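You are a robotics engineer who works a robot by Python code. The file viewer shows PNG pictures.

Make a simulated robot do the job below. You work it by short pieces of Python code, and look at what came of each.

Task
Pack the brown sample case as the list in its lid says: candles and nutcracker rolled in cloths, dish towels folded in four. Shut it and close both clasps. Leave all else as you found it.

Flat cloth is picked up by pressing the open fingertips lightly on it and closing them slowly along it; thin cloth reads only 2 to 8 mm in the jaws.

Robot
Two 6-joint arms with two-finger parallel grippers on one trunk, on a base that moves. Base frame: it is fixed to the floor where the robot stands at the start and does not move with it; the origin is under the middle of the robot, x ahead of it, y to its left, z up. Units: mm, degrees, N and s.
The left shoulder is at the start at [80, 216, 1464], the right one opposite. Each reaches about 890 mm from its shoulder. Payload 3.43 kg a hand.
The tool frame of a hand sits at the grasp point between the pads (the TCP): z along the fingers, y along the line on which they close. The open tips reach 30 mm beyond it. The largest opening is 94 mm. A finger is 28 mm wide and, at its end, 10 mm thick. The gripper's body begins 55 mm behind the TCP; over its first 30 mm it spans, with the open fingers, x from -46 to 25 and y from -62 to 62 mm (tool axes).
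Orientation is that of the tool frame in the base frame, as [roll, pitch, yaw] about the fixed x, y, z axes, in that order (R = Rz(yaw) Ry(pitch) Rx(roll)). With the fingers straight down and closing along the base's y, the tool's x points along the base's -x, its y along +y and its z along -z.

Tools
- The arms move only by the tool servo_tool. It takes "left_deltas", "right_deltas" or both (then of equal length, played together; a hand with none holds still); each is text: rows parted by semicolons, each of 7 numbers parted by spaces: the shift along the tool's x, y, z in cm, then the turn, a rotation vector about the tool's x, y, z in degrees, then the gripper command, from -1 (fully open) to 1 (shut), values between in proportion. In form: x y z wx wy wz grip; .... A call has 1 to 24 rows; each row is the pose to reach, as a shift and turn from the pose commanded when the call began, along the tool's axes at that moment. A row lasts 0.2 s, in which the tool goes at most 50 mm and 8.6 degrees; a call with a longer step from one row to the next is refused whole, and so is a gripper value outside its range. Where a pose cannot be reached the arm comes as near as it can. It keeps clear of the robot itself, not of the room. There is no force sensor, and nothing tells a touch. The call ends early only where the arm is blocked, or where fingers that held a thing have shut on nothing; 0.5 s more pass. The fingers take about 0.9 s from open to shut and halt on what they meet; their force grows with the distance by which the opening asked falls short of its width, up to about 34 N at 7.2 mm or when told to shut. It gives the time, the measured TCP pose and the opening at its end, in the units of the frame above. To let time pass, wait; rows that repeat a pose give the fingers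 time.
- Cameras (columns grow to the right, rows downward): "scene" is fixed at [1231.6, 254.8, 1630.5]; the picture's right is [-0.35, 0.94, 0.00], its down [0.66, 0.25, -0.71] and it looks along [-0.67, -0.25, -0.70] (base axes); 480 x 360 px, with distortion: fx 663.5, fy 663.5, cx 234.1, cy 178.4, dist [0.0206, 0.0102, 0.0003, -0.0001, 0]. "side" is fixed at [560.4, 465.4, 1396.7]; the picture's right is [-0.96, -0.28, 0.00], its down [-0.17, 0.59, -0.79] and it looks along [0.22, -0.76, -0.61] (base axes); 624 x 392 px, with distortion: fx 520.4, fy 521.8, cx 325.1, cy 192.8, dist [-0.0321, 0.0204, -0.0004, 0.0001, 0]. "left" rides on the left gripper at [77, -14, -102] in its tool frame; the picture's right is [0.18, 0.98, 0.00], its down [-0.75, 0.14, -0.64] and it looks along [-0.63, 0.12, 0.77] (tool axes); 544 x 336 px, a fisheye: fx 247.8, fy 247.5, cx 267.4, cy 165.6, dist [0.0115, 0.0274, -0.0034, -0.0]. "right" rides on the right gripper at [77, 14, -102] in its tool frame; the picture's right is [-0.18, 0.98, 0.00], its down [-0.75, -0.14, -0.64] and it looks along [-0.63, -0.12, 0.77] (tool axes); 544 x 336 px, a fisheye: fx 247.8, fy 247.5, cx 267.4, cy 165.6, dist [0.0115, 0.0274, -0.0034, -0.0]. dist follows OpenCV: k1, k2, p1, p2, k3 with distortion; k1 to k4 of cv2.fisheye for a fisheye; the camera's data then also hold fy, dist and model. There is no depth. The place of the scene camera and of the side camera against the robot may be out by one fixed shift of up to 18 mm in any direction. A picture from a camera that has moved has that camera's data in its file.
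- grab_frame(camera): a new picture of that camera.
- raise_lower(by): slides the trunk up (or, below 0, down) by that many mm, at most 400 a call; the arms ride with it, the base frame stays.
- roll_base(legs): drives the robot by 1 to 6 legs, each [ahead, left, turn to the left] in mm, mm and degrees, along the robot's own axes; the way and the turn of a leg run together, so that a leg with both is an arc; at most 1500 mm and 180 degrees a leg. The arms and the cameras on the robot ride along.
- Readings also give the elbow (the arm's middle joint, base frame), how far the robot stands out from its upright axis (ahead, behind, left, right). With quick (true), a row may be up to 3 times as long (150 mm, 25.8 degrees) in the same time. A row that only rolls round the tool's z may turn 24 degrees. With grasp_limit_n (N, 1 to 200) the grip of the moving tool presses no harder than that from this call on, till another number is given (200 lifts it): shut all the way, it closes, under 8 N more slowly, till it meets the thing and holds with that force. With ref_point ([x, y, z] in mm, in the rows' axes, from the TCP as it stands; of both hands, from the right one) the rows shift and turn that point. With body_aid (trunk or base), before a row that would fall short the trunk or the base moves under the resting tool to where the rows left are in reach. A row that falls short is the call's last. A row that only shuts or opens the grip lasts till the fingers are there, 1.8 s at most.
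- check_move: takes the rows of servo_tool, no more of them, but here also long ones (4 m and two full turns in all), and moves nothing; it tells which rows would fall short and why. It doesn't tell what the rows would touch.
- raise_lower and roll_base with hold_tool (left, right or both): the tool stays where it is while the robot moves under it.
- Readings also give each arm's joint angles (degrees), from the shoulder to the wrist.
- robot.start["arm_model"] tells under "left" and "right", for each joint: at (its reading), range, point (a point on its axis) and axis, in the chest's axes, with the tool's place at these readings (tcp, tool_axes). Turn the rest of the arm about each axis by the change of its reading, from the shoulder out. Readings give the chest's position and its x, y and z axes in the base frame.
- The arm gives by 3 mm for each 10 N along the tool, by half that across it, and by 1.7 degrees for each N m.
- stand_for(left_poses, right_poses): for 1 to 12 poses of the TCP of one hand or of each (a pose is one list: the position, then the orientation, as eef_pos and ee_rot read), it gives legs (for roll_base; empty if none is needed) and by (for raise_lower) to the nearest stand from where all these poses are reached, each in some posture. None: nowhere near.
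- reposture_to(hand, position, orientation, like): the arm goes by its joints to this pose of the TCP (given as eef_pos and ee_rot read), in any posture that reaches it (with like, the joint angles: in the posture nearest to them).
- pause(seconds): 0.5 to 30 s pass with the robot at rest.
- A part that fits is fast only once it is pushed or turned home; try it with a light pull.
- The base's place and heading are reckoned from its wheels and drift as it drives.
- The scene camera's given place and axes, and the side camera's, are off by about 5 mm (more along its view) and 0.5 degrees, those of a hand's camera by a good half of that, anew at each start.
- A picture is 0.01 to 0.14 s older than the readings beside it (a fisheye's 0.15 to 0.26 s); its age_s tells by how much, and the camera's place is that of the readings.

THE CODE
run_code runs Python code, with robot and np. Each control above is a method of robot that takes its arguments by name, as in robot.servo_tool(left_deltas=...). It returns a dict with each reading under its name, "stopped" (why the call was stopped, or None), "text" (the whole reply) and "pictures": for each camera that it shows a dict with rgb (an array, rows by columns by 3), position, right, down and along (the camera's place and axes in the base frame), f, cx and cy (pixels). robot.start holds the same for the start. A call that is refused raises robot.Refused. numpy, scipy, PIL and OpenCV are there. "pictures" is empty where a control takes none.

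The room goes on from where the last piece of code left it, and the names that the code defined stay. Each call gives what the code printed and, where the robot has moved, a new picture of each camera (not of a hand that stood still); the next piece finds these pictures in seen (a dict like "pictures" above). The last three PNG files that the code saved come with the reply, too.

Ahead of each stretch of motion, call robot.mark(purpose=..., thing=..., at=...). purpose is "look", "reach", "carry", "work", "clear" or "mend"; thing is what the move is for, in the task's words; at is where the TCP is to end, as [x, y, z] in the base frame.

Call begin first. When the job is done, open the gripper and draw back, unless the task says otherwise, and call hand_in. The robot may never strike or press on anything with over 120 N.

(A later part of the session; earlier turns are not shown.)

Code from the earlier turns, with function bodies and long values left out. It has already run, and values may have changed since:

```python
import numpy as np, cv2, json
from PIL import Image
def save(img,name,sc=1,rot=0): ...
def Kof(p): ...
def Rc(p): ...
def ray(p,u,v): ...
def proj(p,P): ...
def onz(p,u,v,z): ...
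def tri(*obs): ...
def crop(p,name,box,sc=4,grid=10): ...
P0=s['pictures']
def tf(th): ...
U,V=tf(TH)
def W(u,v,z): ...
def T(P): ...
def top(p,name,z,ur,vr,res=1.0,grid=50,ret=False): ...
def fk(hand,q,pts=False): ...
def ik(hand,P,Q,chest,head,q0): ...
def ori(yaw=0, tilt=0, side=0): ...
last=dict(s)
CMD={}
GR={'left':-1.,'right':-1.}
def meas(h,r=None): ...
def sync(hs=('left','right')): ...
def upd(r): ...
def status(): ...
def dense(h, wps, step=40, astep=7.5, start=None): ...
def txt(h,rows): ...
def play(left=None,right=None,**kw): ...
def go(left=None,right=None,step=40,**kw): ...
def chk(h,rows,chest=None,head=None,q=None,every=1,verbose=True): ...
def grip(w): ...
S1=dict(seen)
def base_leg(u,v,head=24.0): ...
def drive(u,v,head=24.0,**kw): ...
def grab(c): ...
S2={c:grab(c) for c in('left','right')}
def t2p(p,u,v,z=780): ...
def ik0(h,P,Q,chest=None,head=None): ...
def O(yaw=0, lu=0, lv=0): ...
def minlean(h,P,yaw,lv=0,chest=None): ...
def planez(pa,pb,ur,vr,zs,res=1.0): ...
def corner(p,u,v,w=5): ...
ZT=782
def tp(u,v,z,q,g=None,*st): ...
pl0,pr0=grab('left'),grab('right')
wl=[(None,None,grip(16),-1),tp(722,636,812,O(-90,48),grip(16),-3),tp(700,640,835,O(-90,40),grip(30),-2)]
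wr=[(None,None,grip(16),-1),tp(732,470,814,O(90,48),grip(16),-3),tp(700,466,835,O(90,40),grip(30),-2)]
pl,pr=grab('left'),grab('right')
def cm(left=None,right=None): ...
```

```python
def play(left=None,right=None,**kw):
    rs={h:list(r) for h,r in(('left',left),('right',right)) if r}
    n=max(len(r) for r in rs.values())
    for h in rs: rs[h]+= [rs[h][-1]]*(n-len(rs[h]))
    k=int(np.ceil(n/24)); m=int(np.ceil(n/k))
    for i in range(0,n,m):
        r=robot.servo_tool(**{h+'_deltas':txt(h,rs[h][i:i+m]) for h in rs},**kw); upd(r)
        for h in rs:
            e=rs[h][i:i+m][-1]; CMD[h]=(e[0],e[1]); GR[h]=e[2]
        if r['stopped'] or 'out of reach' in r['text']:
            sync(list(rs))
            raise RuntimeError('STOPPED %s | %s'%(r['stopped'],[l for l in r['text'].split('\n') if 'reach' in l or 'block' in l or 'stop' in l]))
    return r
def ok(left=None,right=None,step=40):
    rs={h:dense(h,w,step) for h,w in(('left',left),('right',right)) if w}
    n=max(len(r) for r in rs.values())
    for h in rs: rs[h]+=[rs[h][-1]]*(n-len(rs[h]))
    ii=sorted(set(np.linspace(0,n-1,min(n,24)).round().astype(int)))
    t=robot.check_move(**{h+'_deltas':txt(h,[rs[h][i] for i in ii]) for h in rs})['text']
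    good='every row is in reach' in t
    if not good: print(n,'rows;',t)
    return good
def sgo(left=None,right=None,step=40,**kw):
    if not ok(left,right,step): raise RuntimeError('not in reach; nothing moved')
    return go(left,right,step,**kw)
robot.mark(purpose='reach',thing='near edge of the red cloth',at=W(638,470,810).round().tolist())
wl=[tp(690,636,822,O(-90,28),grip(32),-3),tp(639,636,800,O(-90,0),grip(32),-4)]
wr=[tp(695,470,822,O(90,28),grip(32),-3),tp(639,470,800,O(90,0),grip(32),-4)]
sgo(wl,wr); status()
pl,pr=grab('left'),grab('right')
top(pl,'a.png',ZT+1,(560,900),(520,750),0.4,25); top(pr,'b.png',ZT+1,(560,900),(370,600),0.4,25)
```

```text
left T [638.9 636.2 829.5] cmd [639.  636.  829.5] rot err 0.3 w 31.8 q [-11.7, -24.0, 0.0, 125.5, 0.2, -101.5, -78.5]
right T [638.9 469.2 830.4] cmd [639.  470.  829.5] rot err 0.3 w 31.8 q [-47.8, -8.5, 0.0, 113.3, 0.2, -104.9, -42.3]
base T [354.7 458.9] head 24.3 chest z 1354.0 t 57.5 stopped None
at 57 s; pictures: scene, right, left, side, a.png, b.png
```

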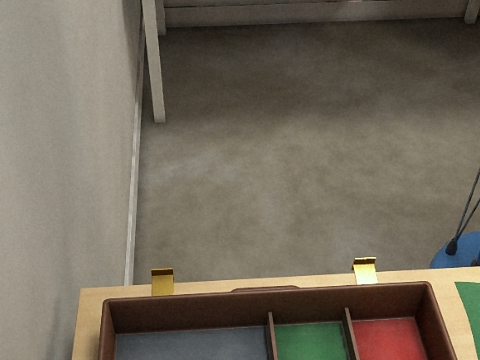

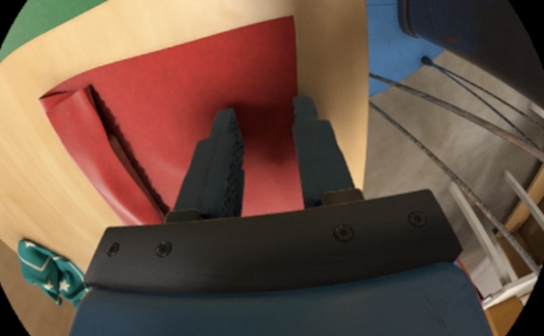

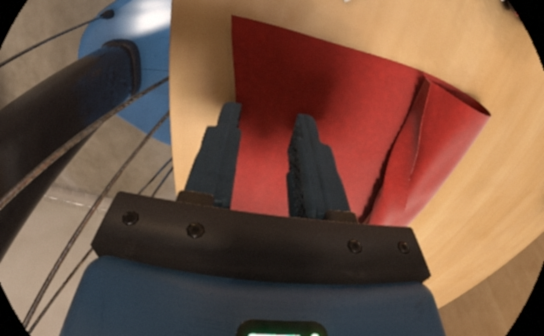

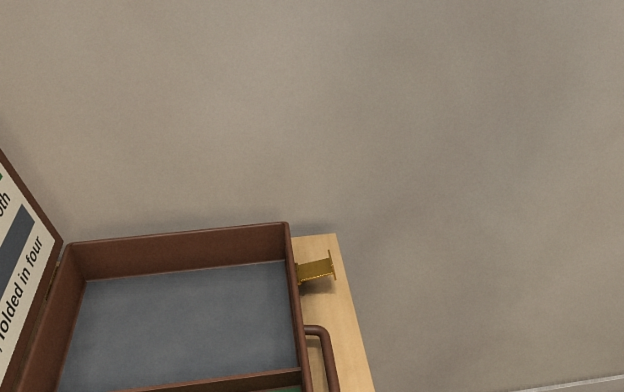

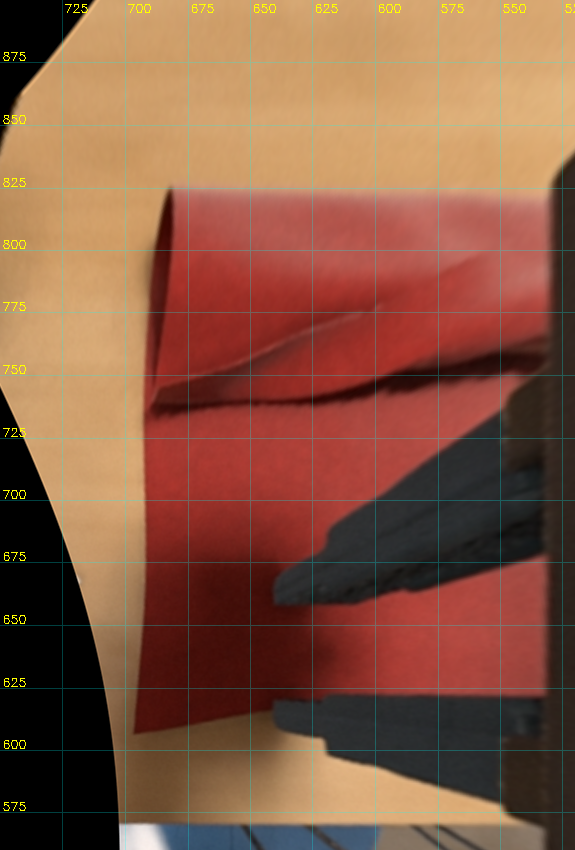

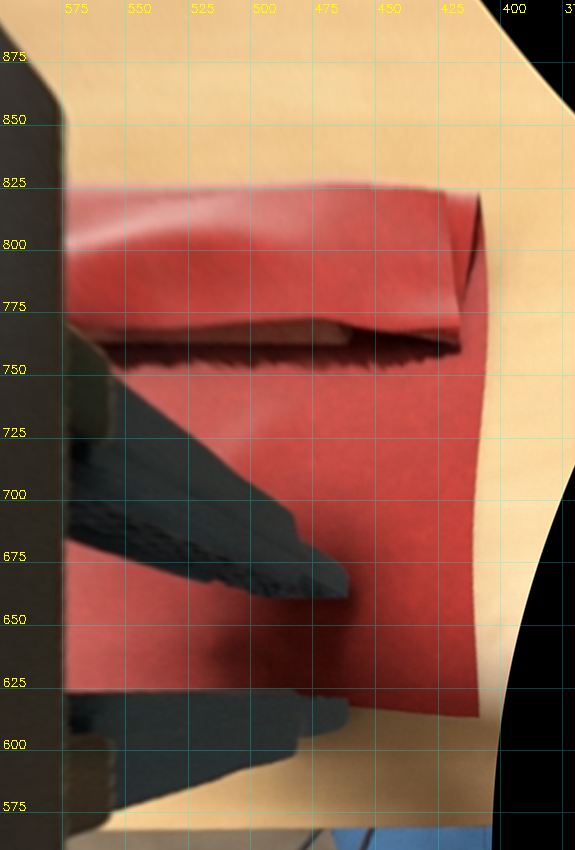

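```python
robot.mark(purpose='work',thing='red cloth, pinch its near edge',at=W(643,470,809).round().tolist())
go([(W(639,636,817),None,None,15),(W(639,636,808.8),None,None,5),(None,None,None,-1),(W(644,636,808.8),None,1,-7),(None,None,1,-1)],
   [(W(640,470,817),None,None,15),(W(640,470,808),None,None,5),(None,None,None,-1),(W(645,470,808),None,1,-7),(None,None,1,-1)]); status()
```

```text
left T [643.2 635.5 811.3] cmd [644.  636.  808.8] rot err 0.2 w 1.9 q [-11.8, -23.3, 0.0, 121.7, 0.0, -98.3, -78.5]
right T [644.4 469.5 811.1] cmd [645. 470. 808.] rot err 0.3 w 1.8 q [-46.9, -8.2, 0.0, 109.5, 0.3, -101.3, -43.1]
base T [354.6 458.9] head 24.3 chest z 1354.0 t 61.8 stopped None
at 62 s; pictures: scene, right, left, side
```

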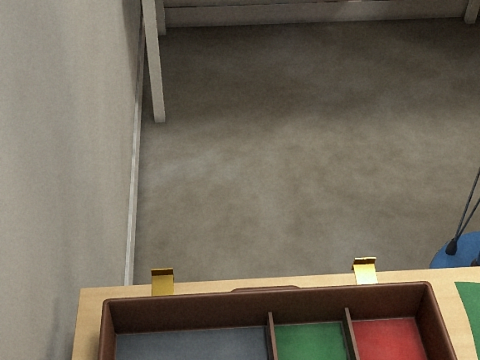

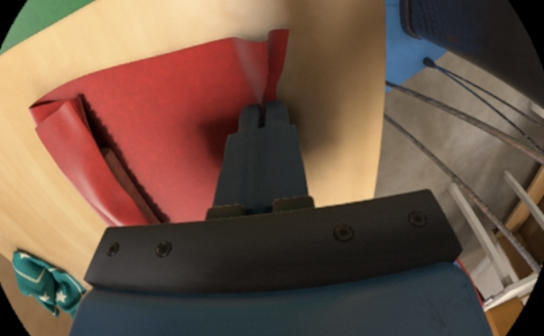

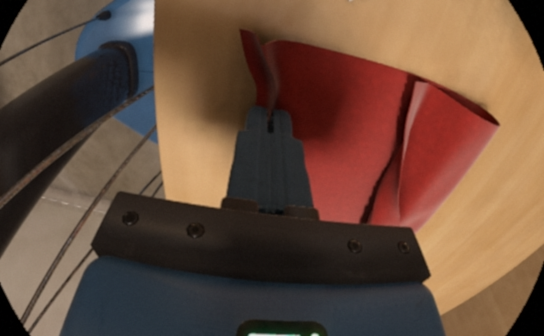

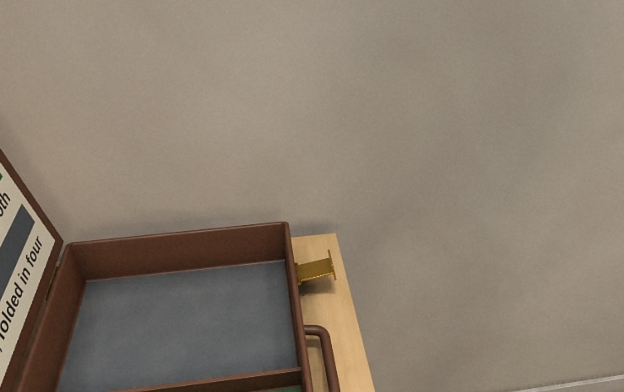

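```python
pp=[(655,818,4),(690,866,12),(745,886,10),(795,873,0),(830,842,-10),(848,812,-18),(846,797,-20)]
wl=[tp(u,636,z,O(-90,l),1,-2) for u,z,l in pp]; wr=[tp(u+1,470,z,O(90,l),1,-2) for u,z,l in pp]
print(chk('left',dense('left',wl),verbose=False),chk('right',dense('right',wr),verbose=False), ok(wl,wr))
```

```text
left 7 [795. 636. 902.] [  -7.1    3.2    0.   113.     0.  -115.   -83.2] 8.8
left 8 [815. 636. 887.] [  -6.4    8.     0.   103.5    0.6 -115.   -83.6] 12.0
left 9 [835. 636. 871.] [  -5.9   13.4    0.    93.     1.1 -115.   -84. ] 12.0
left 10 [846. 636. 856.] [  -5.6   17.3    0.    84.5    1.4 -115.   -84.2] 8.4
left 11 [857. 636. 840.] [  -5.3   21.5    0.    75.8    1.7 -115.   -84.5] 1.8
14 rows; left hand would fall short: row 8, 9, 10, 11, 12, 13 (row 8: joint 5 at its end (1 is at the shoulder); short by 16.0 mm and 3.0 degrees; another posture of the arm reaches the last pose; with body_aid the robot looks for a place from which the rows are in reach)
12.0 0 False
at 62 s; pictures: scene, side
```

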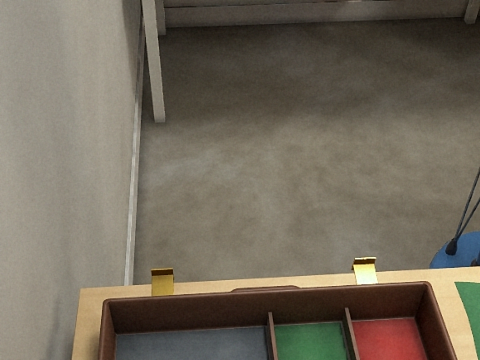

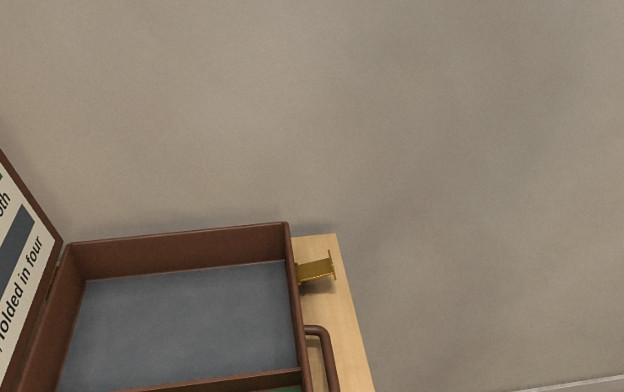

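```python
pp=[(655,818,4),(690,866,12),(745,886,12),(795,873,6),(830,842,-4),(848,812,-15),(846,797,-20)]
wl=[tp(u,636,z,O(-90,l),1,-2) for u,z,l in pp]; wr=[tp(u+1,470,z,O(90,l),1,-2) for u,z,l in pp]
robot.mark(purpose='work',thing='red cloth, wrap it round the candles',at=wr[-1][0].round().tolist())
sgo(wl,wr); status()
pl,pr=grab('left'),grab('right')
crop(pl,'a.png',(60,0,460,240),2.5,0); crop(pr,'b.png',(100,0,500,240),2.5,0)
```

```text
left T [856.5 635.  824.5] cmd [856.1 636.  824.7] rot err 0.3 w 1.9 q [-5.2, 22.0, 0.0, 72.2, 1.8, -113.9, -84.7]
right T [857.5 470.2 824. ] cmd [857.1 470.  824.7] rot err 0.4 w 1.8 q [-24.4, 31.5, 0.0, 56.6, 8.7, -106.3, -64.7]
base T [354.6 458.9] head 24.3 chest z 1354.1 t 65.1 stopped None
at 65 s; pictures: scene, right, left, side, a.png, b.png
```

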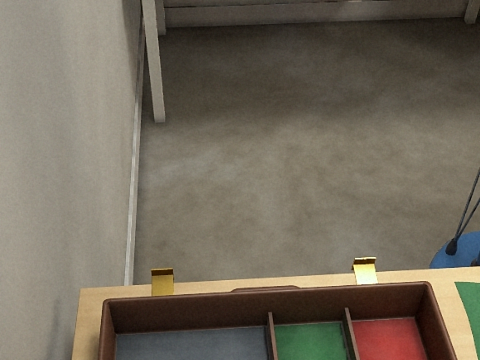

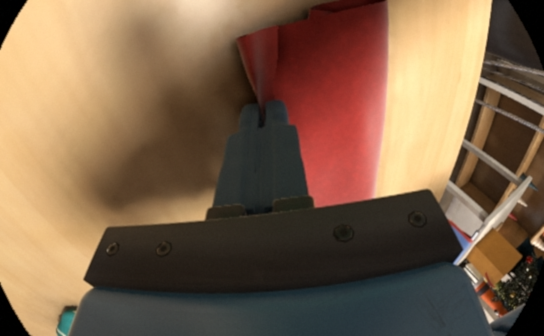

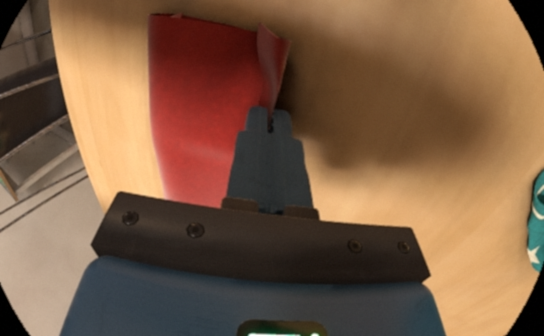

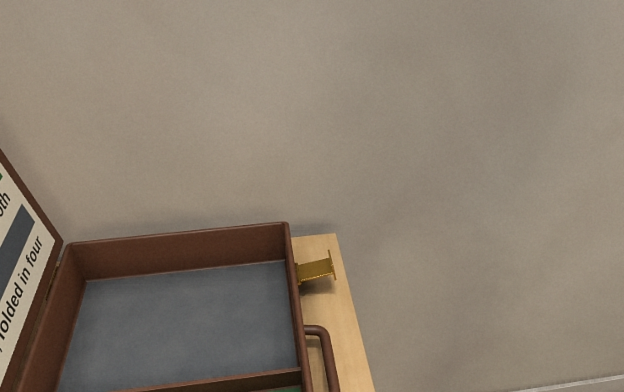

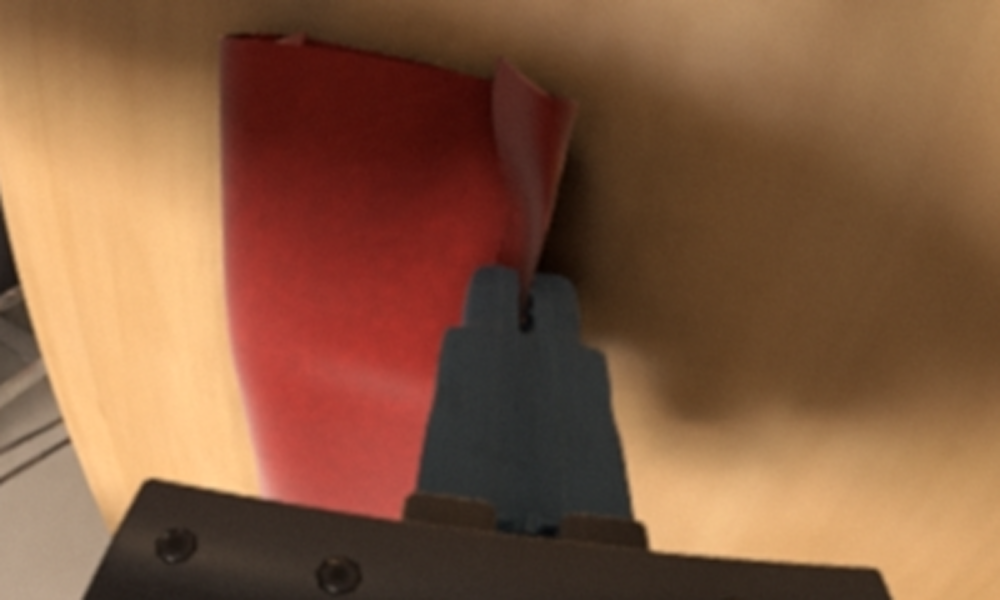

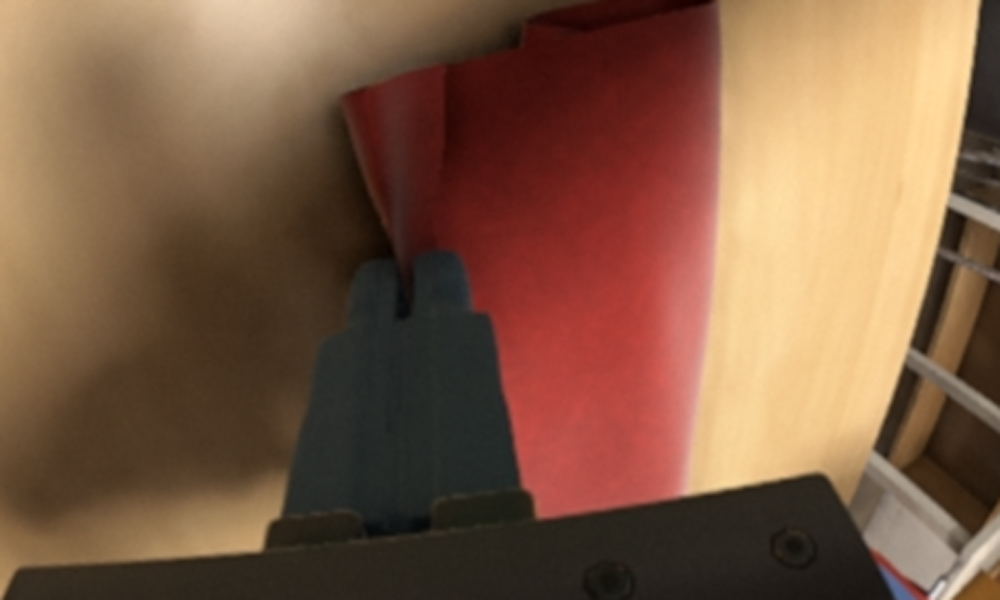

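```python
robot.mark(purpose='clear',thing='red cloth hem',at=W(895,470,830).round().tolist())
wl=[tp(846,636,789,O(-90,-12),1,-2),(None,None,grip(14),-1),tp(856,636,787,O(-90,-6),grip(14),-2),tp(892,636,787,O(-90,-4),grip(14),-3),tp(895,650,830,O(-90,0),grip(30),-2),(W(860,740,900),O(-90,8),grip(50),-5)]
wr=[tp(847,470,789,O(90,-12),1,-2),(None,None,grip(14),-1),tp(857,470,787,O(90,-6),grip(14),-2),tp(893,470,787,O(90,-4),grip(14),-3),tp(890,470,830,O(90,0),grip(30),-2),(W(790,552,885),O(90,0),grip(80),-5)]
sgo(wl,wr); status()
pl,pr=grab('left'),grab('right')
top(pl,'a.png',ZT+12,(680,930),(500,750),0.35,25); top(pr,'b.png',ZT+12,(680,930),(450,750),0.35,25)
```

```text
left T [860.7 739.  898.8] cmd [860. 740. 900.] rot err 0.5 w 49.9 q [8.9, 9.3, 0.0, 105.5, 1.5, -107.1, -98.7]
right T [789.8 551.9 884.5] cmd [790. 552. 885.] rot err 0.2 w 79.6 q [-41.0, 18.9, 0.0, 89.7, 0.0, -108.7, -49.2]
base T [354.6 458.9] head 24.3 chest z 1354.1 t 68.9 stopped None
at 69 s; pictures: scene, right, left, side, a.png, b.png
```

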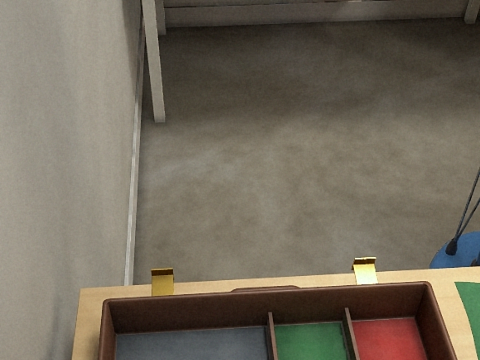

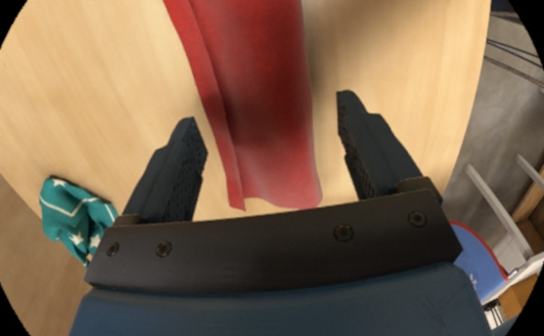

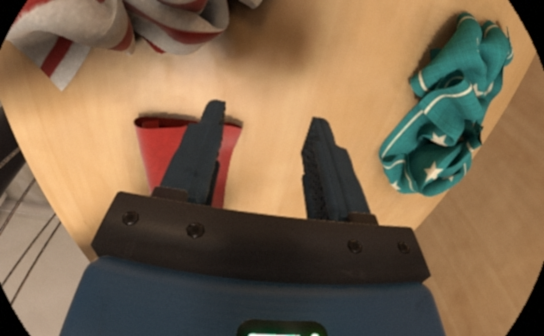

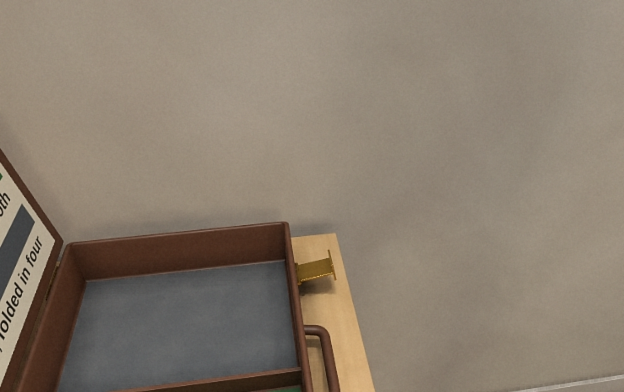

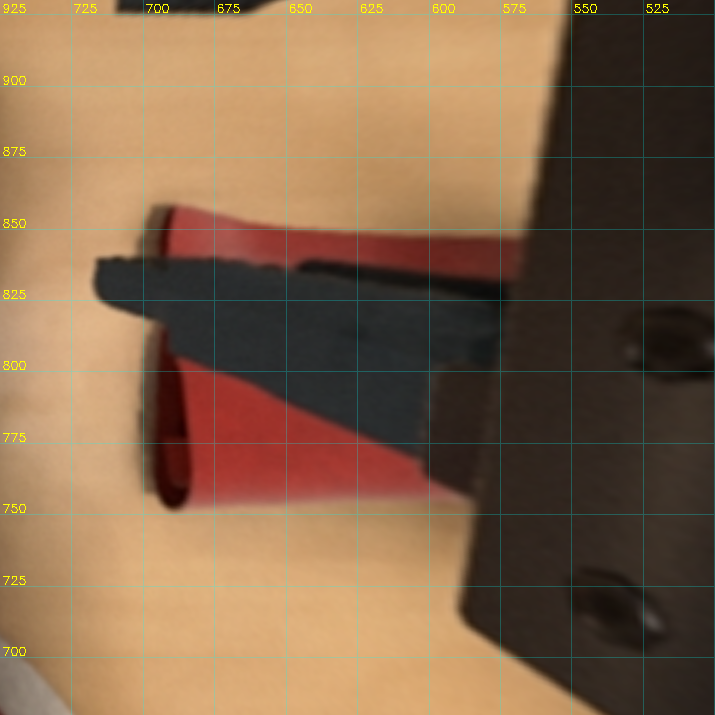

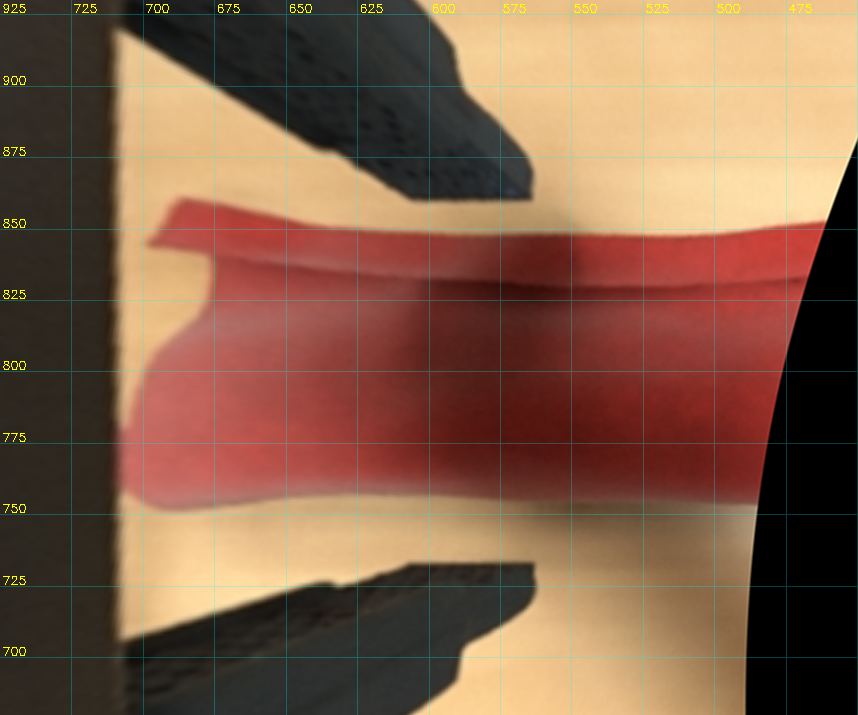

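```python
crop(pl,'a.png',(110,90,270,220),6); crop(pr,'b.png',(150,0,350,230),4)
# case geometry from the early hand-camera views
ims=[]
for p in (P0['left'],S1['left'],S2['right']):
    ims.append(top(p,None,860,(630,1030),(-450,80),1.1,50,True))
top(S1['left'],'c.png',787,(650,1030),(-450,80),0.5,25)
```

```text
at 69 s; pictures: a.png, b.png, c.png
```

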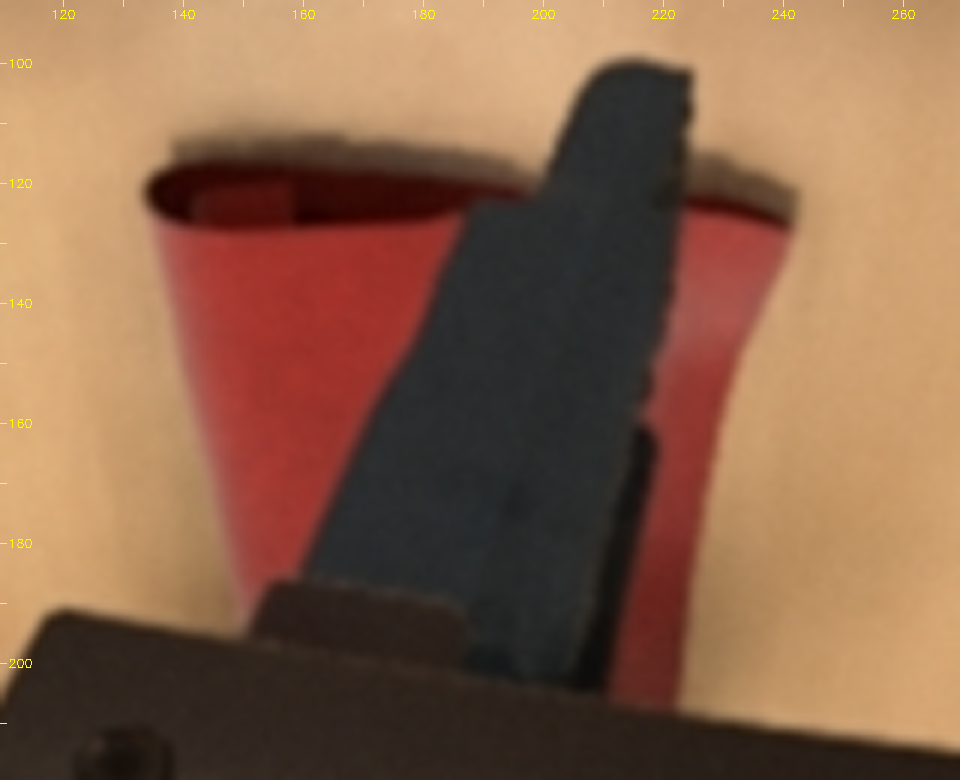

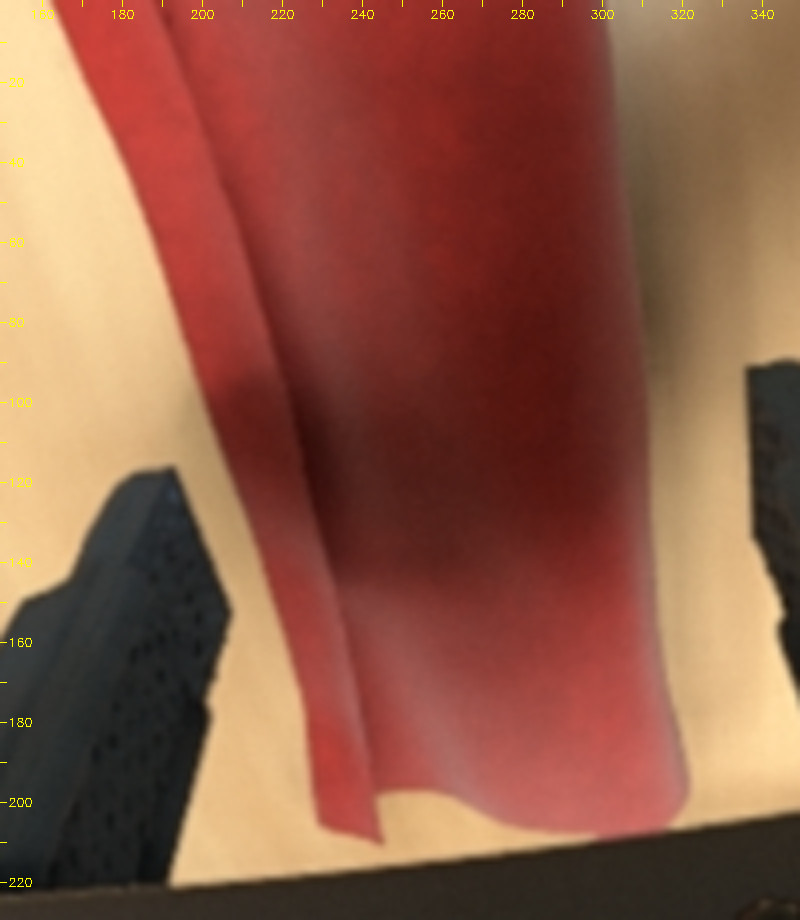

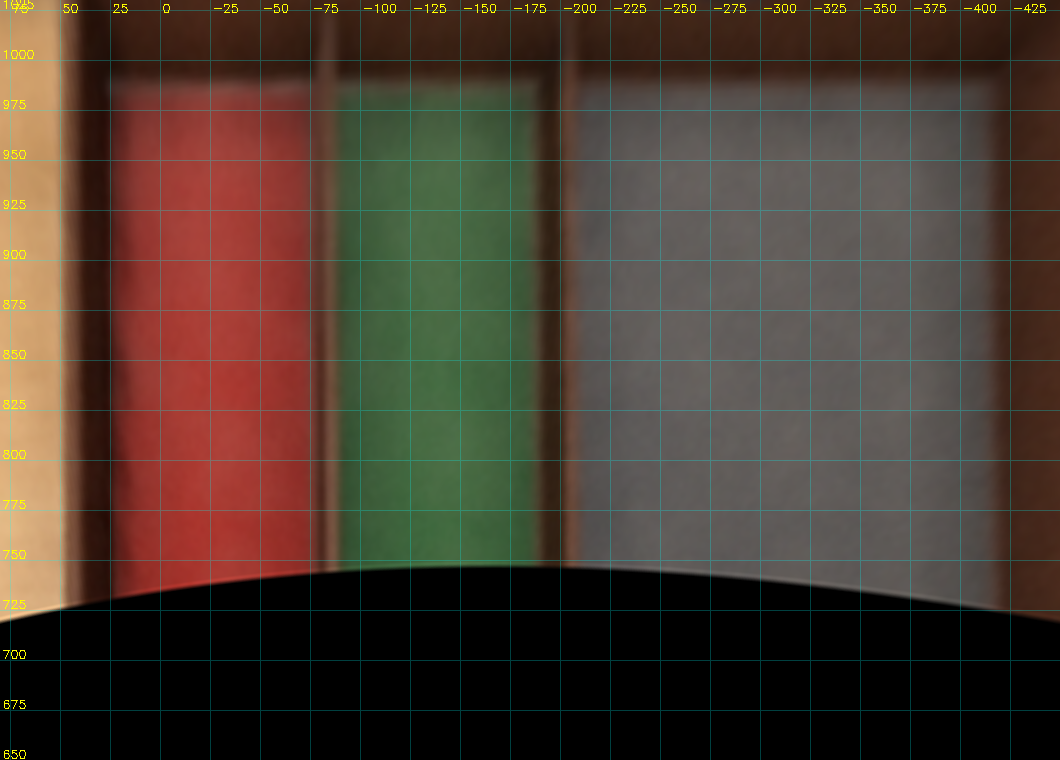

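```python
robot.mark(purpose='reach',thing='candle roll',at=W(782,555,815).round().tolist())
sgo(right=[(W(782,555,850),None,grip(66),-3),(None,None,grip(66),-1),(W(782,555,815),None,None,10)])
pa=grab('right'); status()
go(right=[(None,None,1)],grasp_limit_n=12); status()
pb=grab('right')
Image.fromarray(np.hstack([cv2.resize(p['rgb'][0:230,130:400],None,fx=2.5,fy=2.5,interpolation=cv2.INTER_CUBIC) for p in(pa,pb)])).save('a.png')
```

```text
left T [860.6 739.5 899.5] cmd [860. 740. 900.] rot err 0.4 w 49.9 q [8.9, 9.4, 0.0, 105.5, 1.5, -107.2, -98.7]
right T [781.2 554.8 814.9] cmd [782. 555. 815.] rot err 0.2 w 65.7 q [-41.9, 17.0, 0.0, 80.0, 0.0, -97.1, -48.2]
base T [354.7 458.9] head 24.3 chest z 1354.1 t 71.0 stopped None
left T [860.4 739.4 899.6] cmd [860. 740. 900.] rot err 0.5 w 49.9 q [8.9, 9.4, 0.0, 105.5, 1.5, -107.2, -98.7]
right T [782.2 554.8 815.6] cmd [782. 555. 815.] rot err 0.2 w 46.0 q [-41.9, 17.0, 0.0, 80.0, -0.1, -97.0, -48.3]
base T [354.7 458.9] head 24.3 chest z 1354.1 t 73.1 stopped None
at 74 s; pictures: scene, right, side, a.png
```

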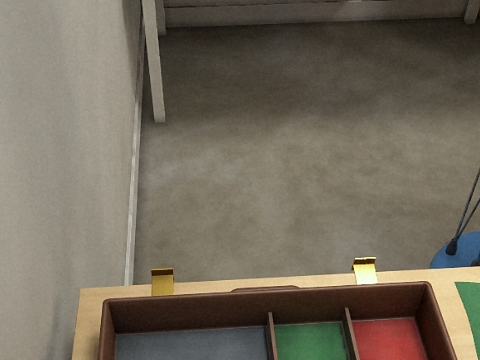

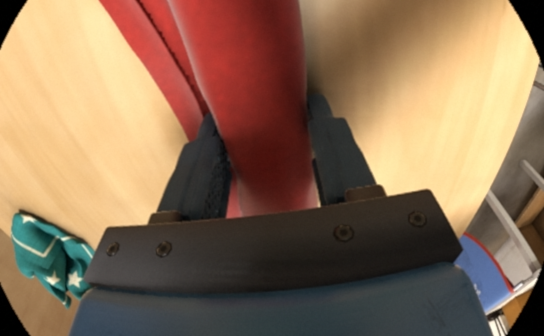

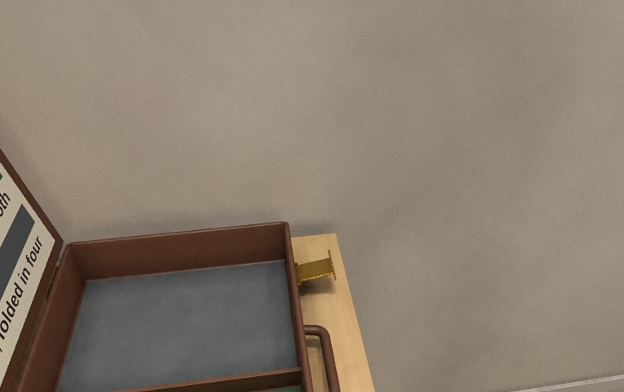

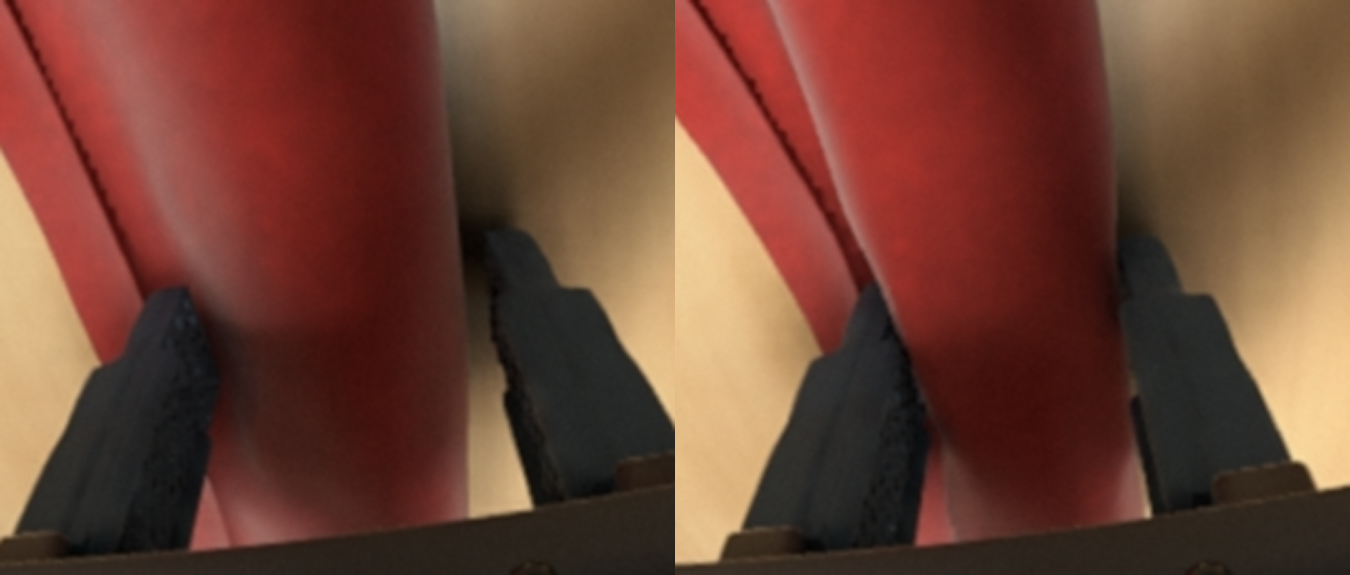

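```python
robot.mark(purpose='carry',thing='candle roll',at=W(782,555,870).round().tolist())
sgo(right=[(W(782,555,870),None,None,15)]); status()
pl,pr=grab('left'),grab('right')
crop(pl,'a.png',(60,60,330,240),4); crop(pr,'b.png',(130,0,400,230),3.5)
```

```text
left T [860.6 739.6 899.5] cmd [860. 740. 900.] rot err 0.4 w 49.9 q [8.9, 9.4, 0.0, 105.5, 1.5, -107.2, -98.7]
right T [781.6 554.7 870.1] cmd [782. 555. 870.] rot err 0.2 w 46.0 q [-41.9, 17.7, 0.0, 88.9, -0.1, -106.6, -48.3]
base T [354.6 458.9] head 24.3 chest z 1354.0 t 77.1 stopped None
at 77 s; pictures: scene, right, side, a.png, b.png
```

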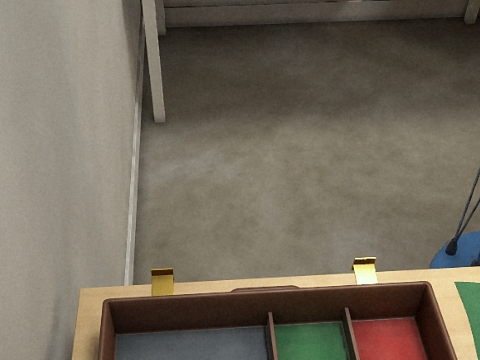

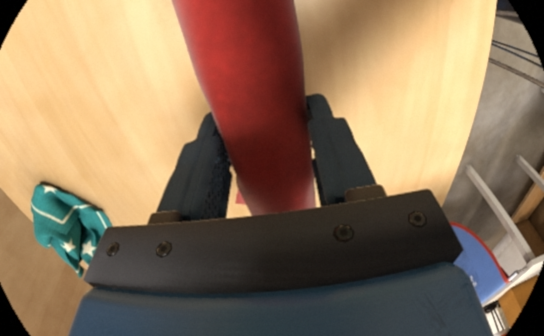

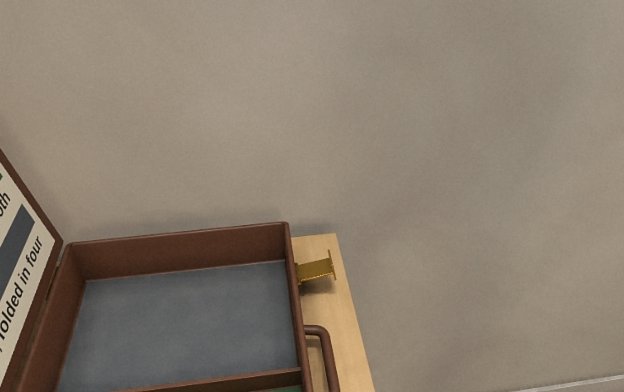

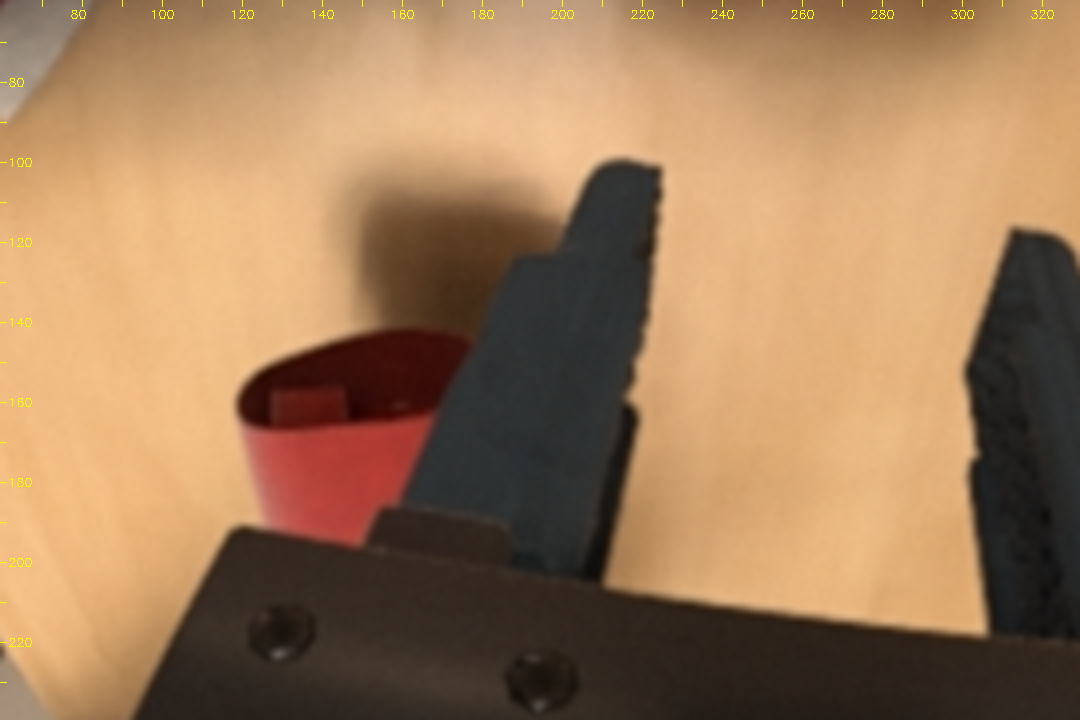

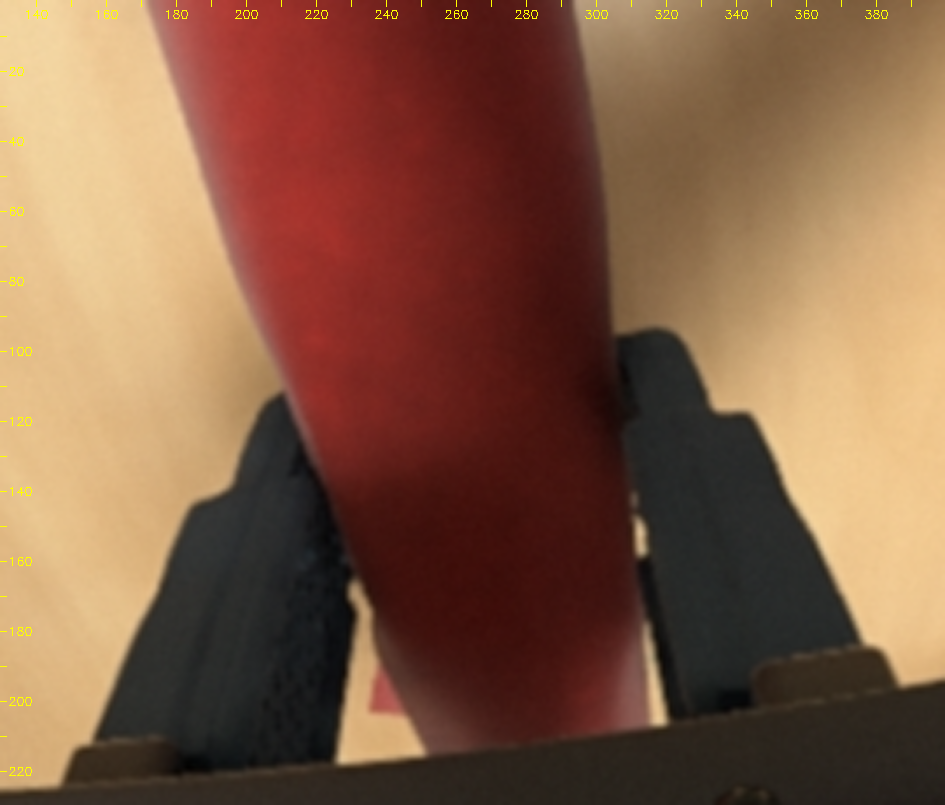

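```python
def onv(p,u,v,vv):
    d=ray(p,u,v); return T(p['position']+d*(vv-p['position']@V)/(d@V))
print(onv(pr,236,203,690))
print([minlean('right',W(835,v,905),0) for v in(400,250,110,-20)])
wr=[(W(800,470,895),O(75,3)),(W(825,260,903),O(25,3)),(W(835,110,903),O(0,0))]
robot.mark(purpose='carry',thing='candle roll to the red bay',at=W(835,110,903).round().tolist())
sgo(right=wr,step=35); status()
pr=grab('right')
top(pr,'a.png',860,(700,1050),(-200,200),0.45,25)
```

```text
[844.84661022 690.         775.15531654]
[3, 6, 3, 0]
left T [860.6 739.5 899.4] cmd [860. 740. 900.] rot err 0.4 w 49.9 q [8.9, 9.4, 0.0, 105.5, 1.5, -107.2, -98.7]
right T [835.7 109.5 902.5] cmd [835. 110. 903.] rot err 0.5 w 45.9 q [19.3, 13.0, 0.0, 101.6, 0.1, -115.0, -19.3]
base T [354.7 458.9] head 24.3 chest z 1354.0 t 80.8 stopped None
at 82 s; pictures: scene, right, side, a.png
```

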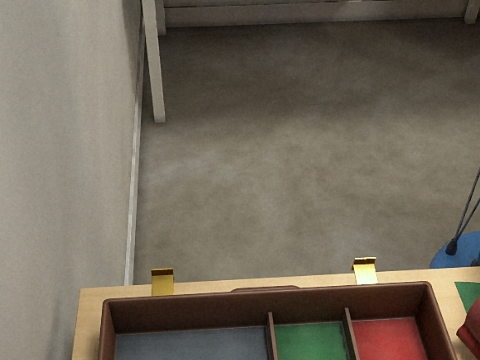

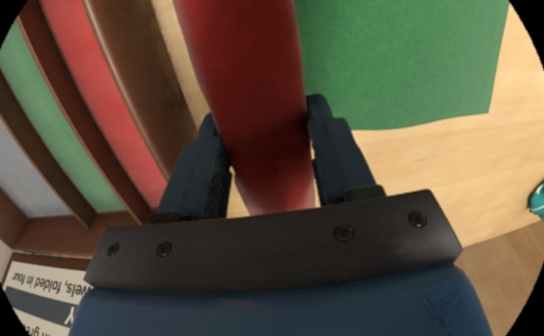

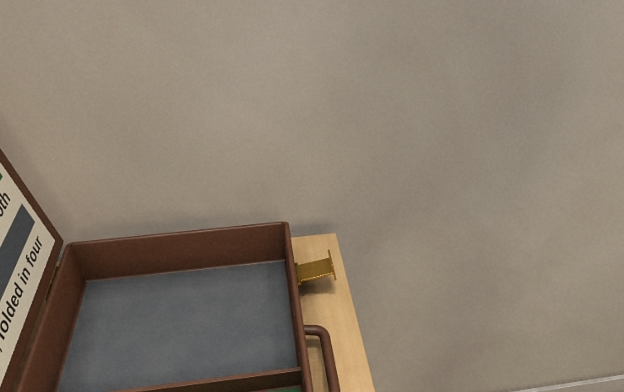

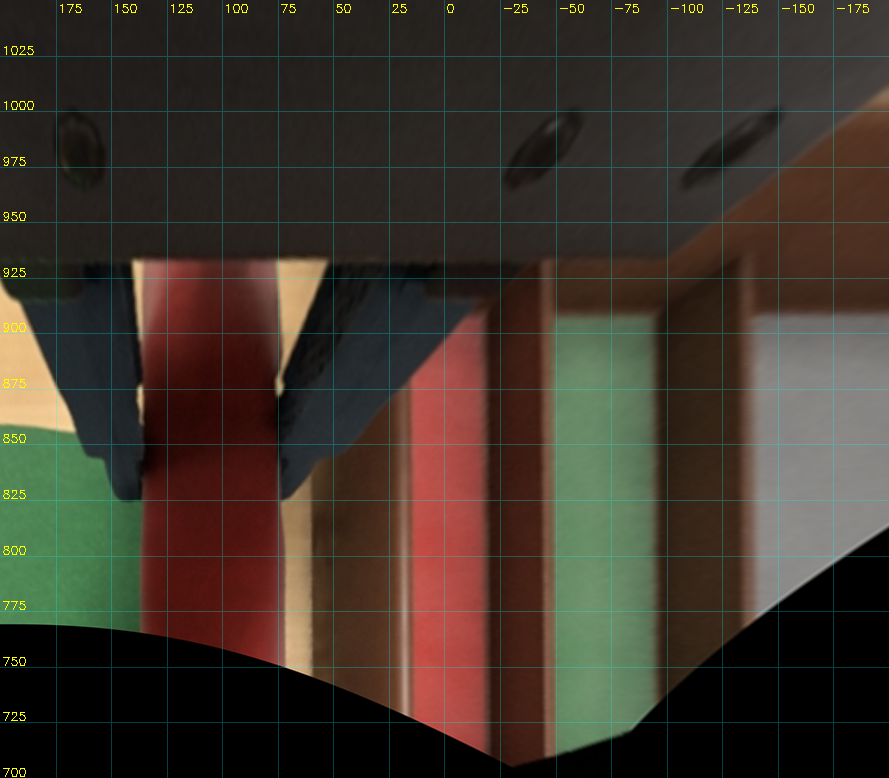

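```python
ps=grab('scene'); crop(ps,'a.png',(380,250,480,360),8)
for nm,(u,v) in dict(hem=(457,332)).items(): 
    d=ray(ps,u,v); print(T(ps['position']+d*(695-ps['position']@U)/(d@U)))
print(T(onz(ps,416,317,789)),T(onz(ps,428,282,860)))
```

```text
[695.         101.17959695 758.16615845]
[685.2231781   35.15152404 789.        ] [674.24296323  41.56725451 860.        ]
at 82 s; pictures: a.png
```

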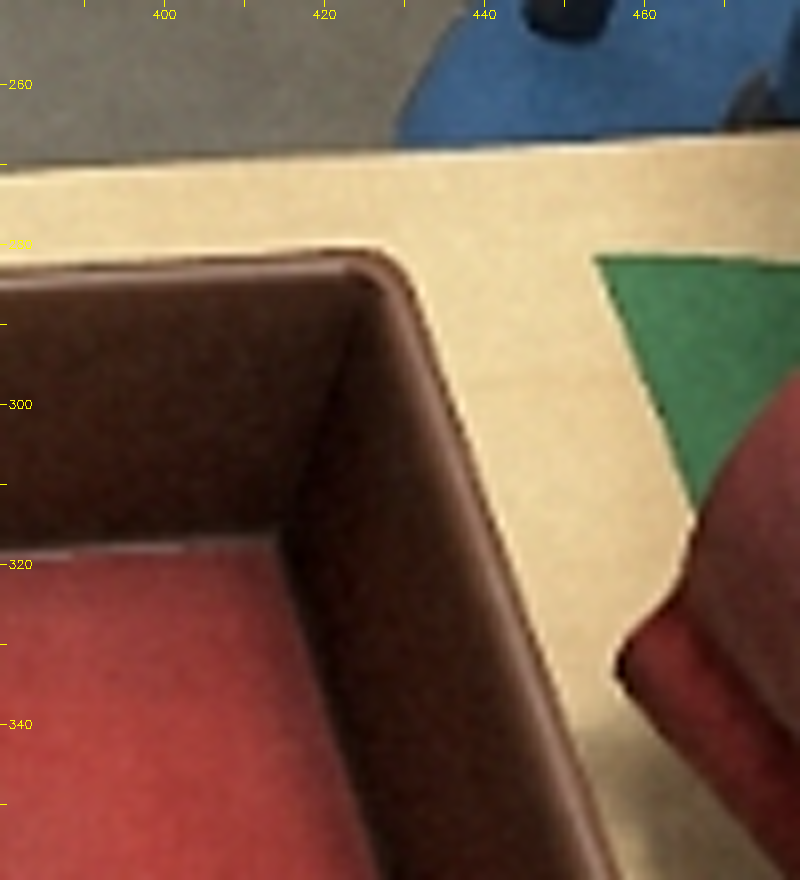

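```python
for pt in [(695,110,900),(695,95,880),(695,95,850),(695,85,820),(740,95,880),(740,85,830)]:
    print(pt,proj(ps,W(*pt)).round(0))
for z in (800,820,840,860): print(z,T(onz(ps,457,332,z)).round(0),T(onz(ps,479,296,z+40)).round(0))
print(T(ps['position']))
```

```text
(695, 110, 900) [[488. 274.]]
(695, 95, 880) [[473. 284.]]
(695, 95, 850) [[468. 297.]]
(695, 85, 820) [[456. 309.]]
(740, 95, 880) [[484. 311.]]
(740, 85, 830) [[467. 332.]]
800 [721.  83. 800.] [688. 116. 840.]
820 [733.  75. 820.] [702. 106. 860.]
840 [745.  67. 840.] [716.  96. 880.]
860 [757.  58. 860.] [729.  87. 900.]
[1228.75908229 -268.165467   1630.5       ]
at 82 s; pictures: none, as the robot has not moved
```

```python
def cp(u,v,z,q,g=None,*st,off=21): return (W(u,v,z)-off*q[:,2],q,g,*st)
wr=[cp(831,40,882,O(0,0,0),None,25),cp(831,-12,882,O(0,0,6),None,20),cp(831,-23,872,O(0,0,20),None,10),cp(831,-23,845,O(0,0,20),None,12)]
robot.mark(purpose='carry',thing='candle roll into the red bay',at=W(831,-38,825).round().tolist())
sgo(right=wr); status()
ps,pr=grab('scene'),grab('right'); crop(ps,'a.png',(300,250,480,360),6); crop(pr,'b.png',(100,0,440,230),3)
```

```text
left T [860.7 739.  899.5] cmd [860. 740. 900.] rot err 0.5 w 49.9 q [8.9, 9.4, 0.0, 105.5, 1.5, -107.2, -98.7]
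right T [831.7 -30.1 863.9] cmd [831.  -30.2 864.7] rot err 0.2 w 45.8 q [41.4, 28.3, 0.0, 69.2, 15.6, -110.3, -37.7]
base T [354.6 458.9] head 24.3 chest z 1354.0 t 84.8 stopped None
at 85 s; pictures: scene, right, side, a.png, b.png
```

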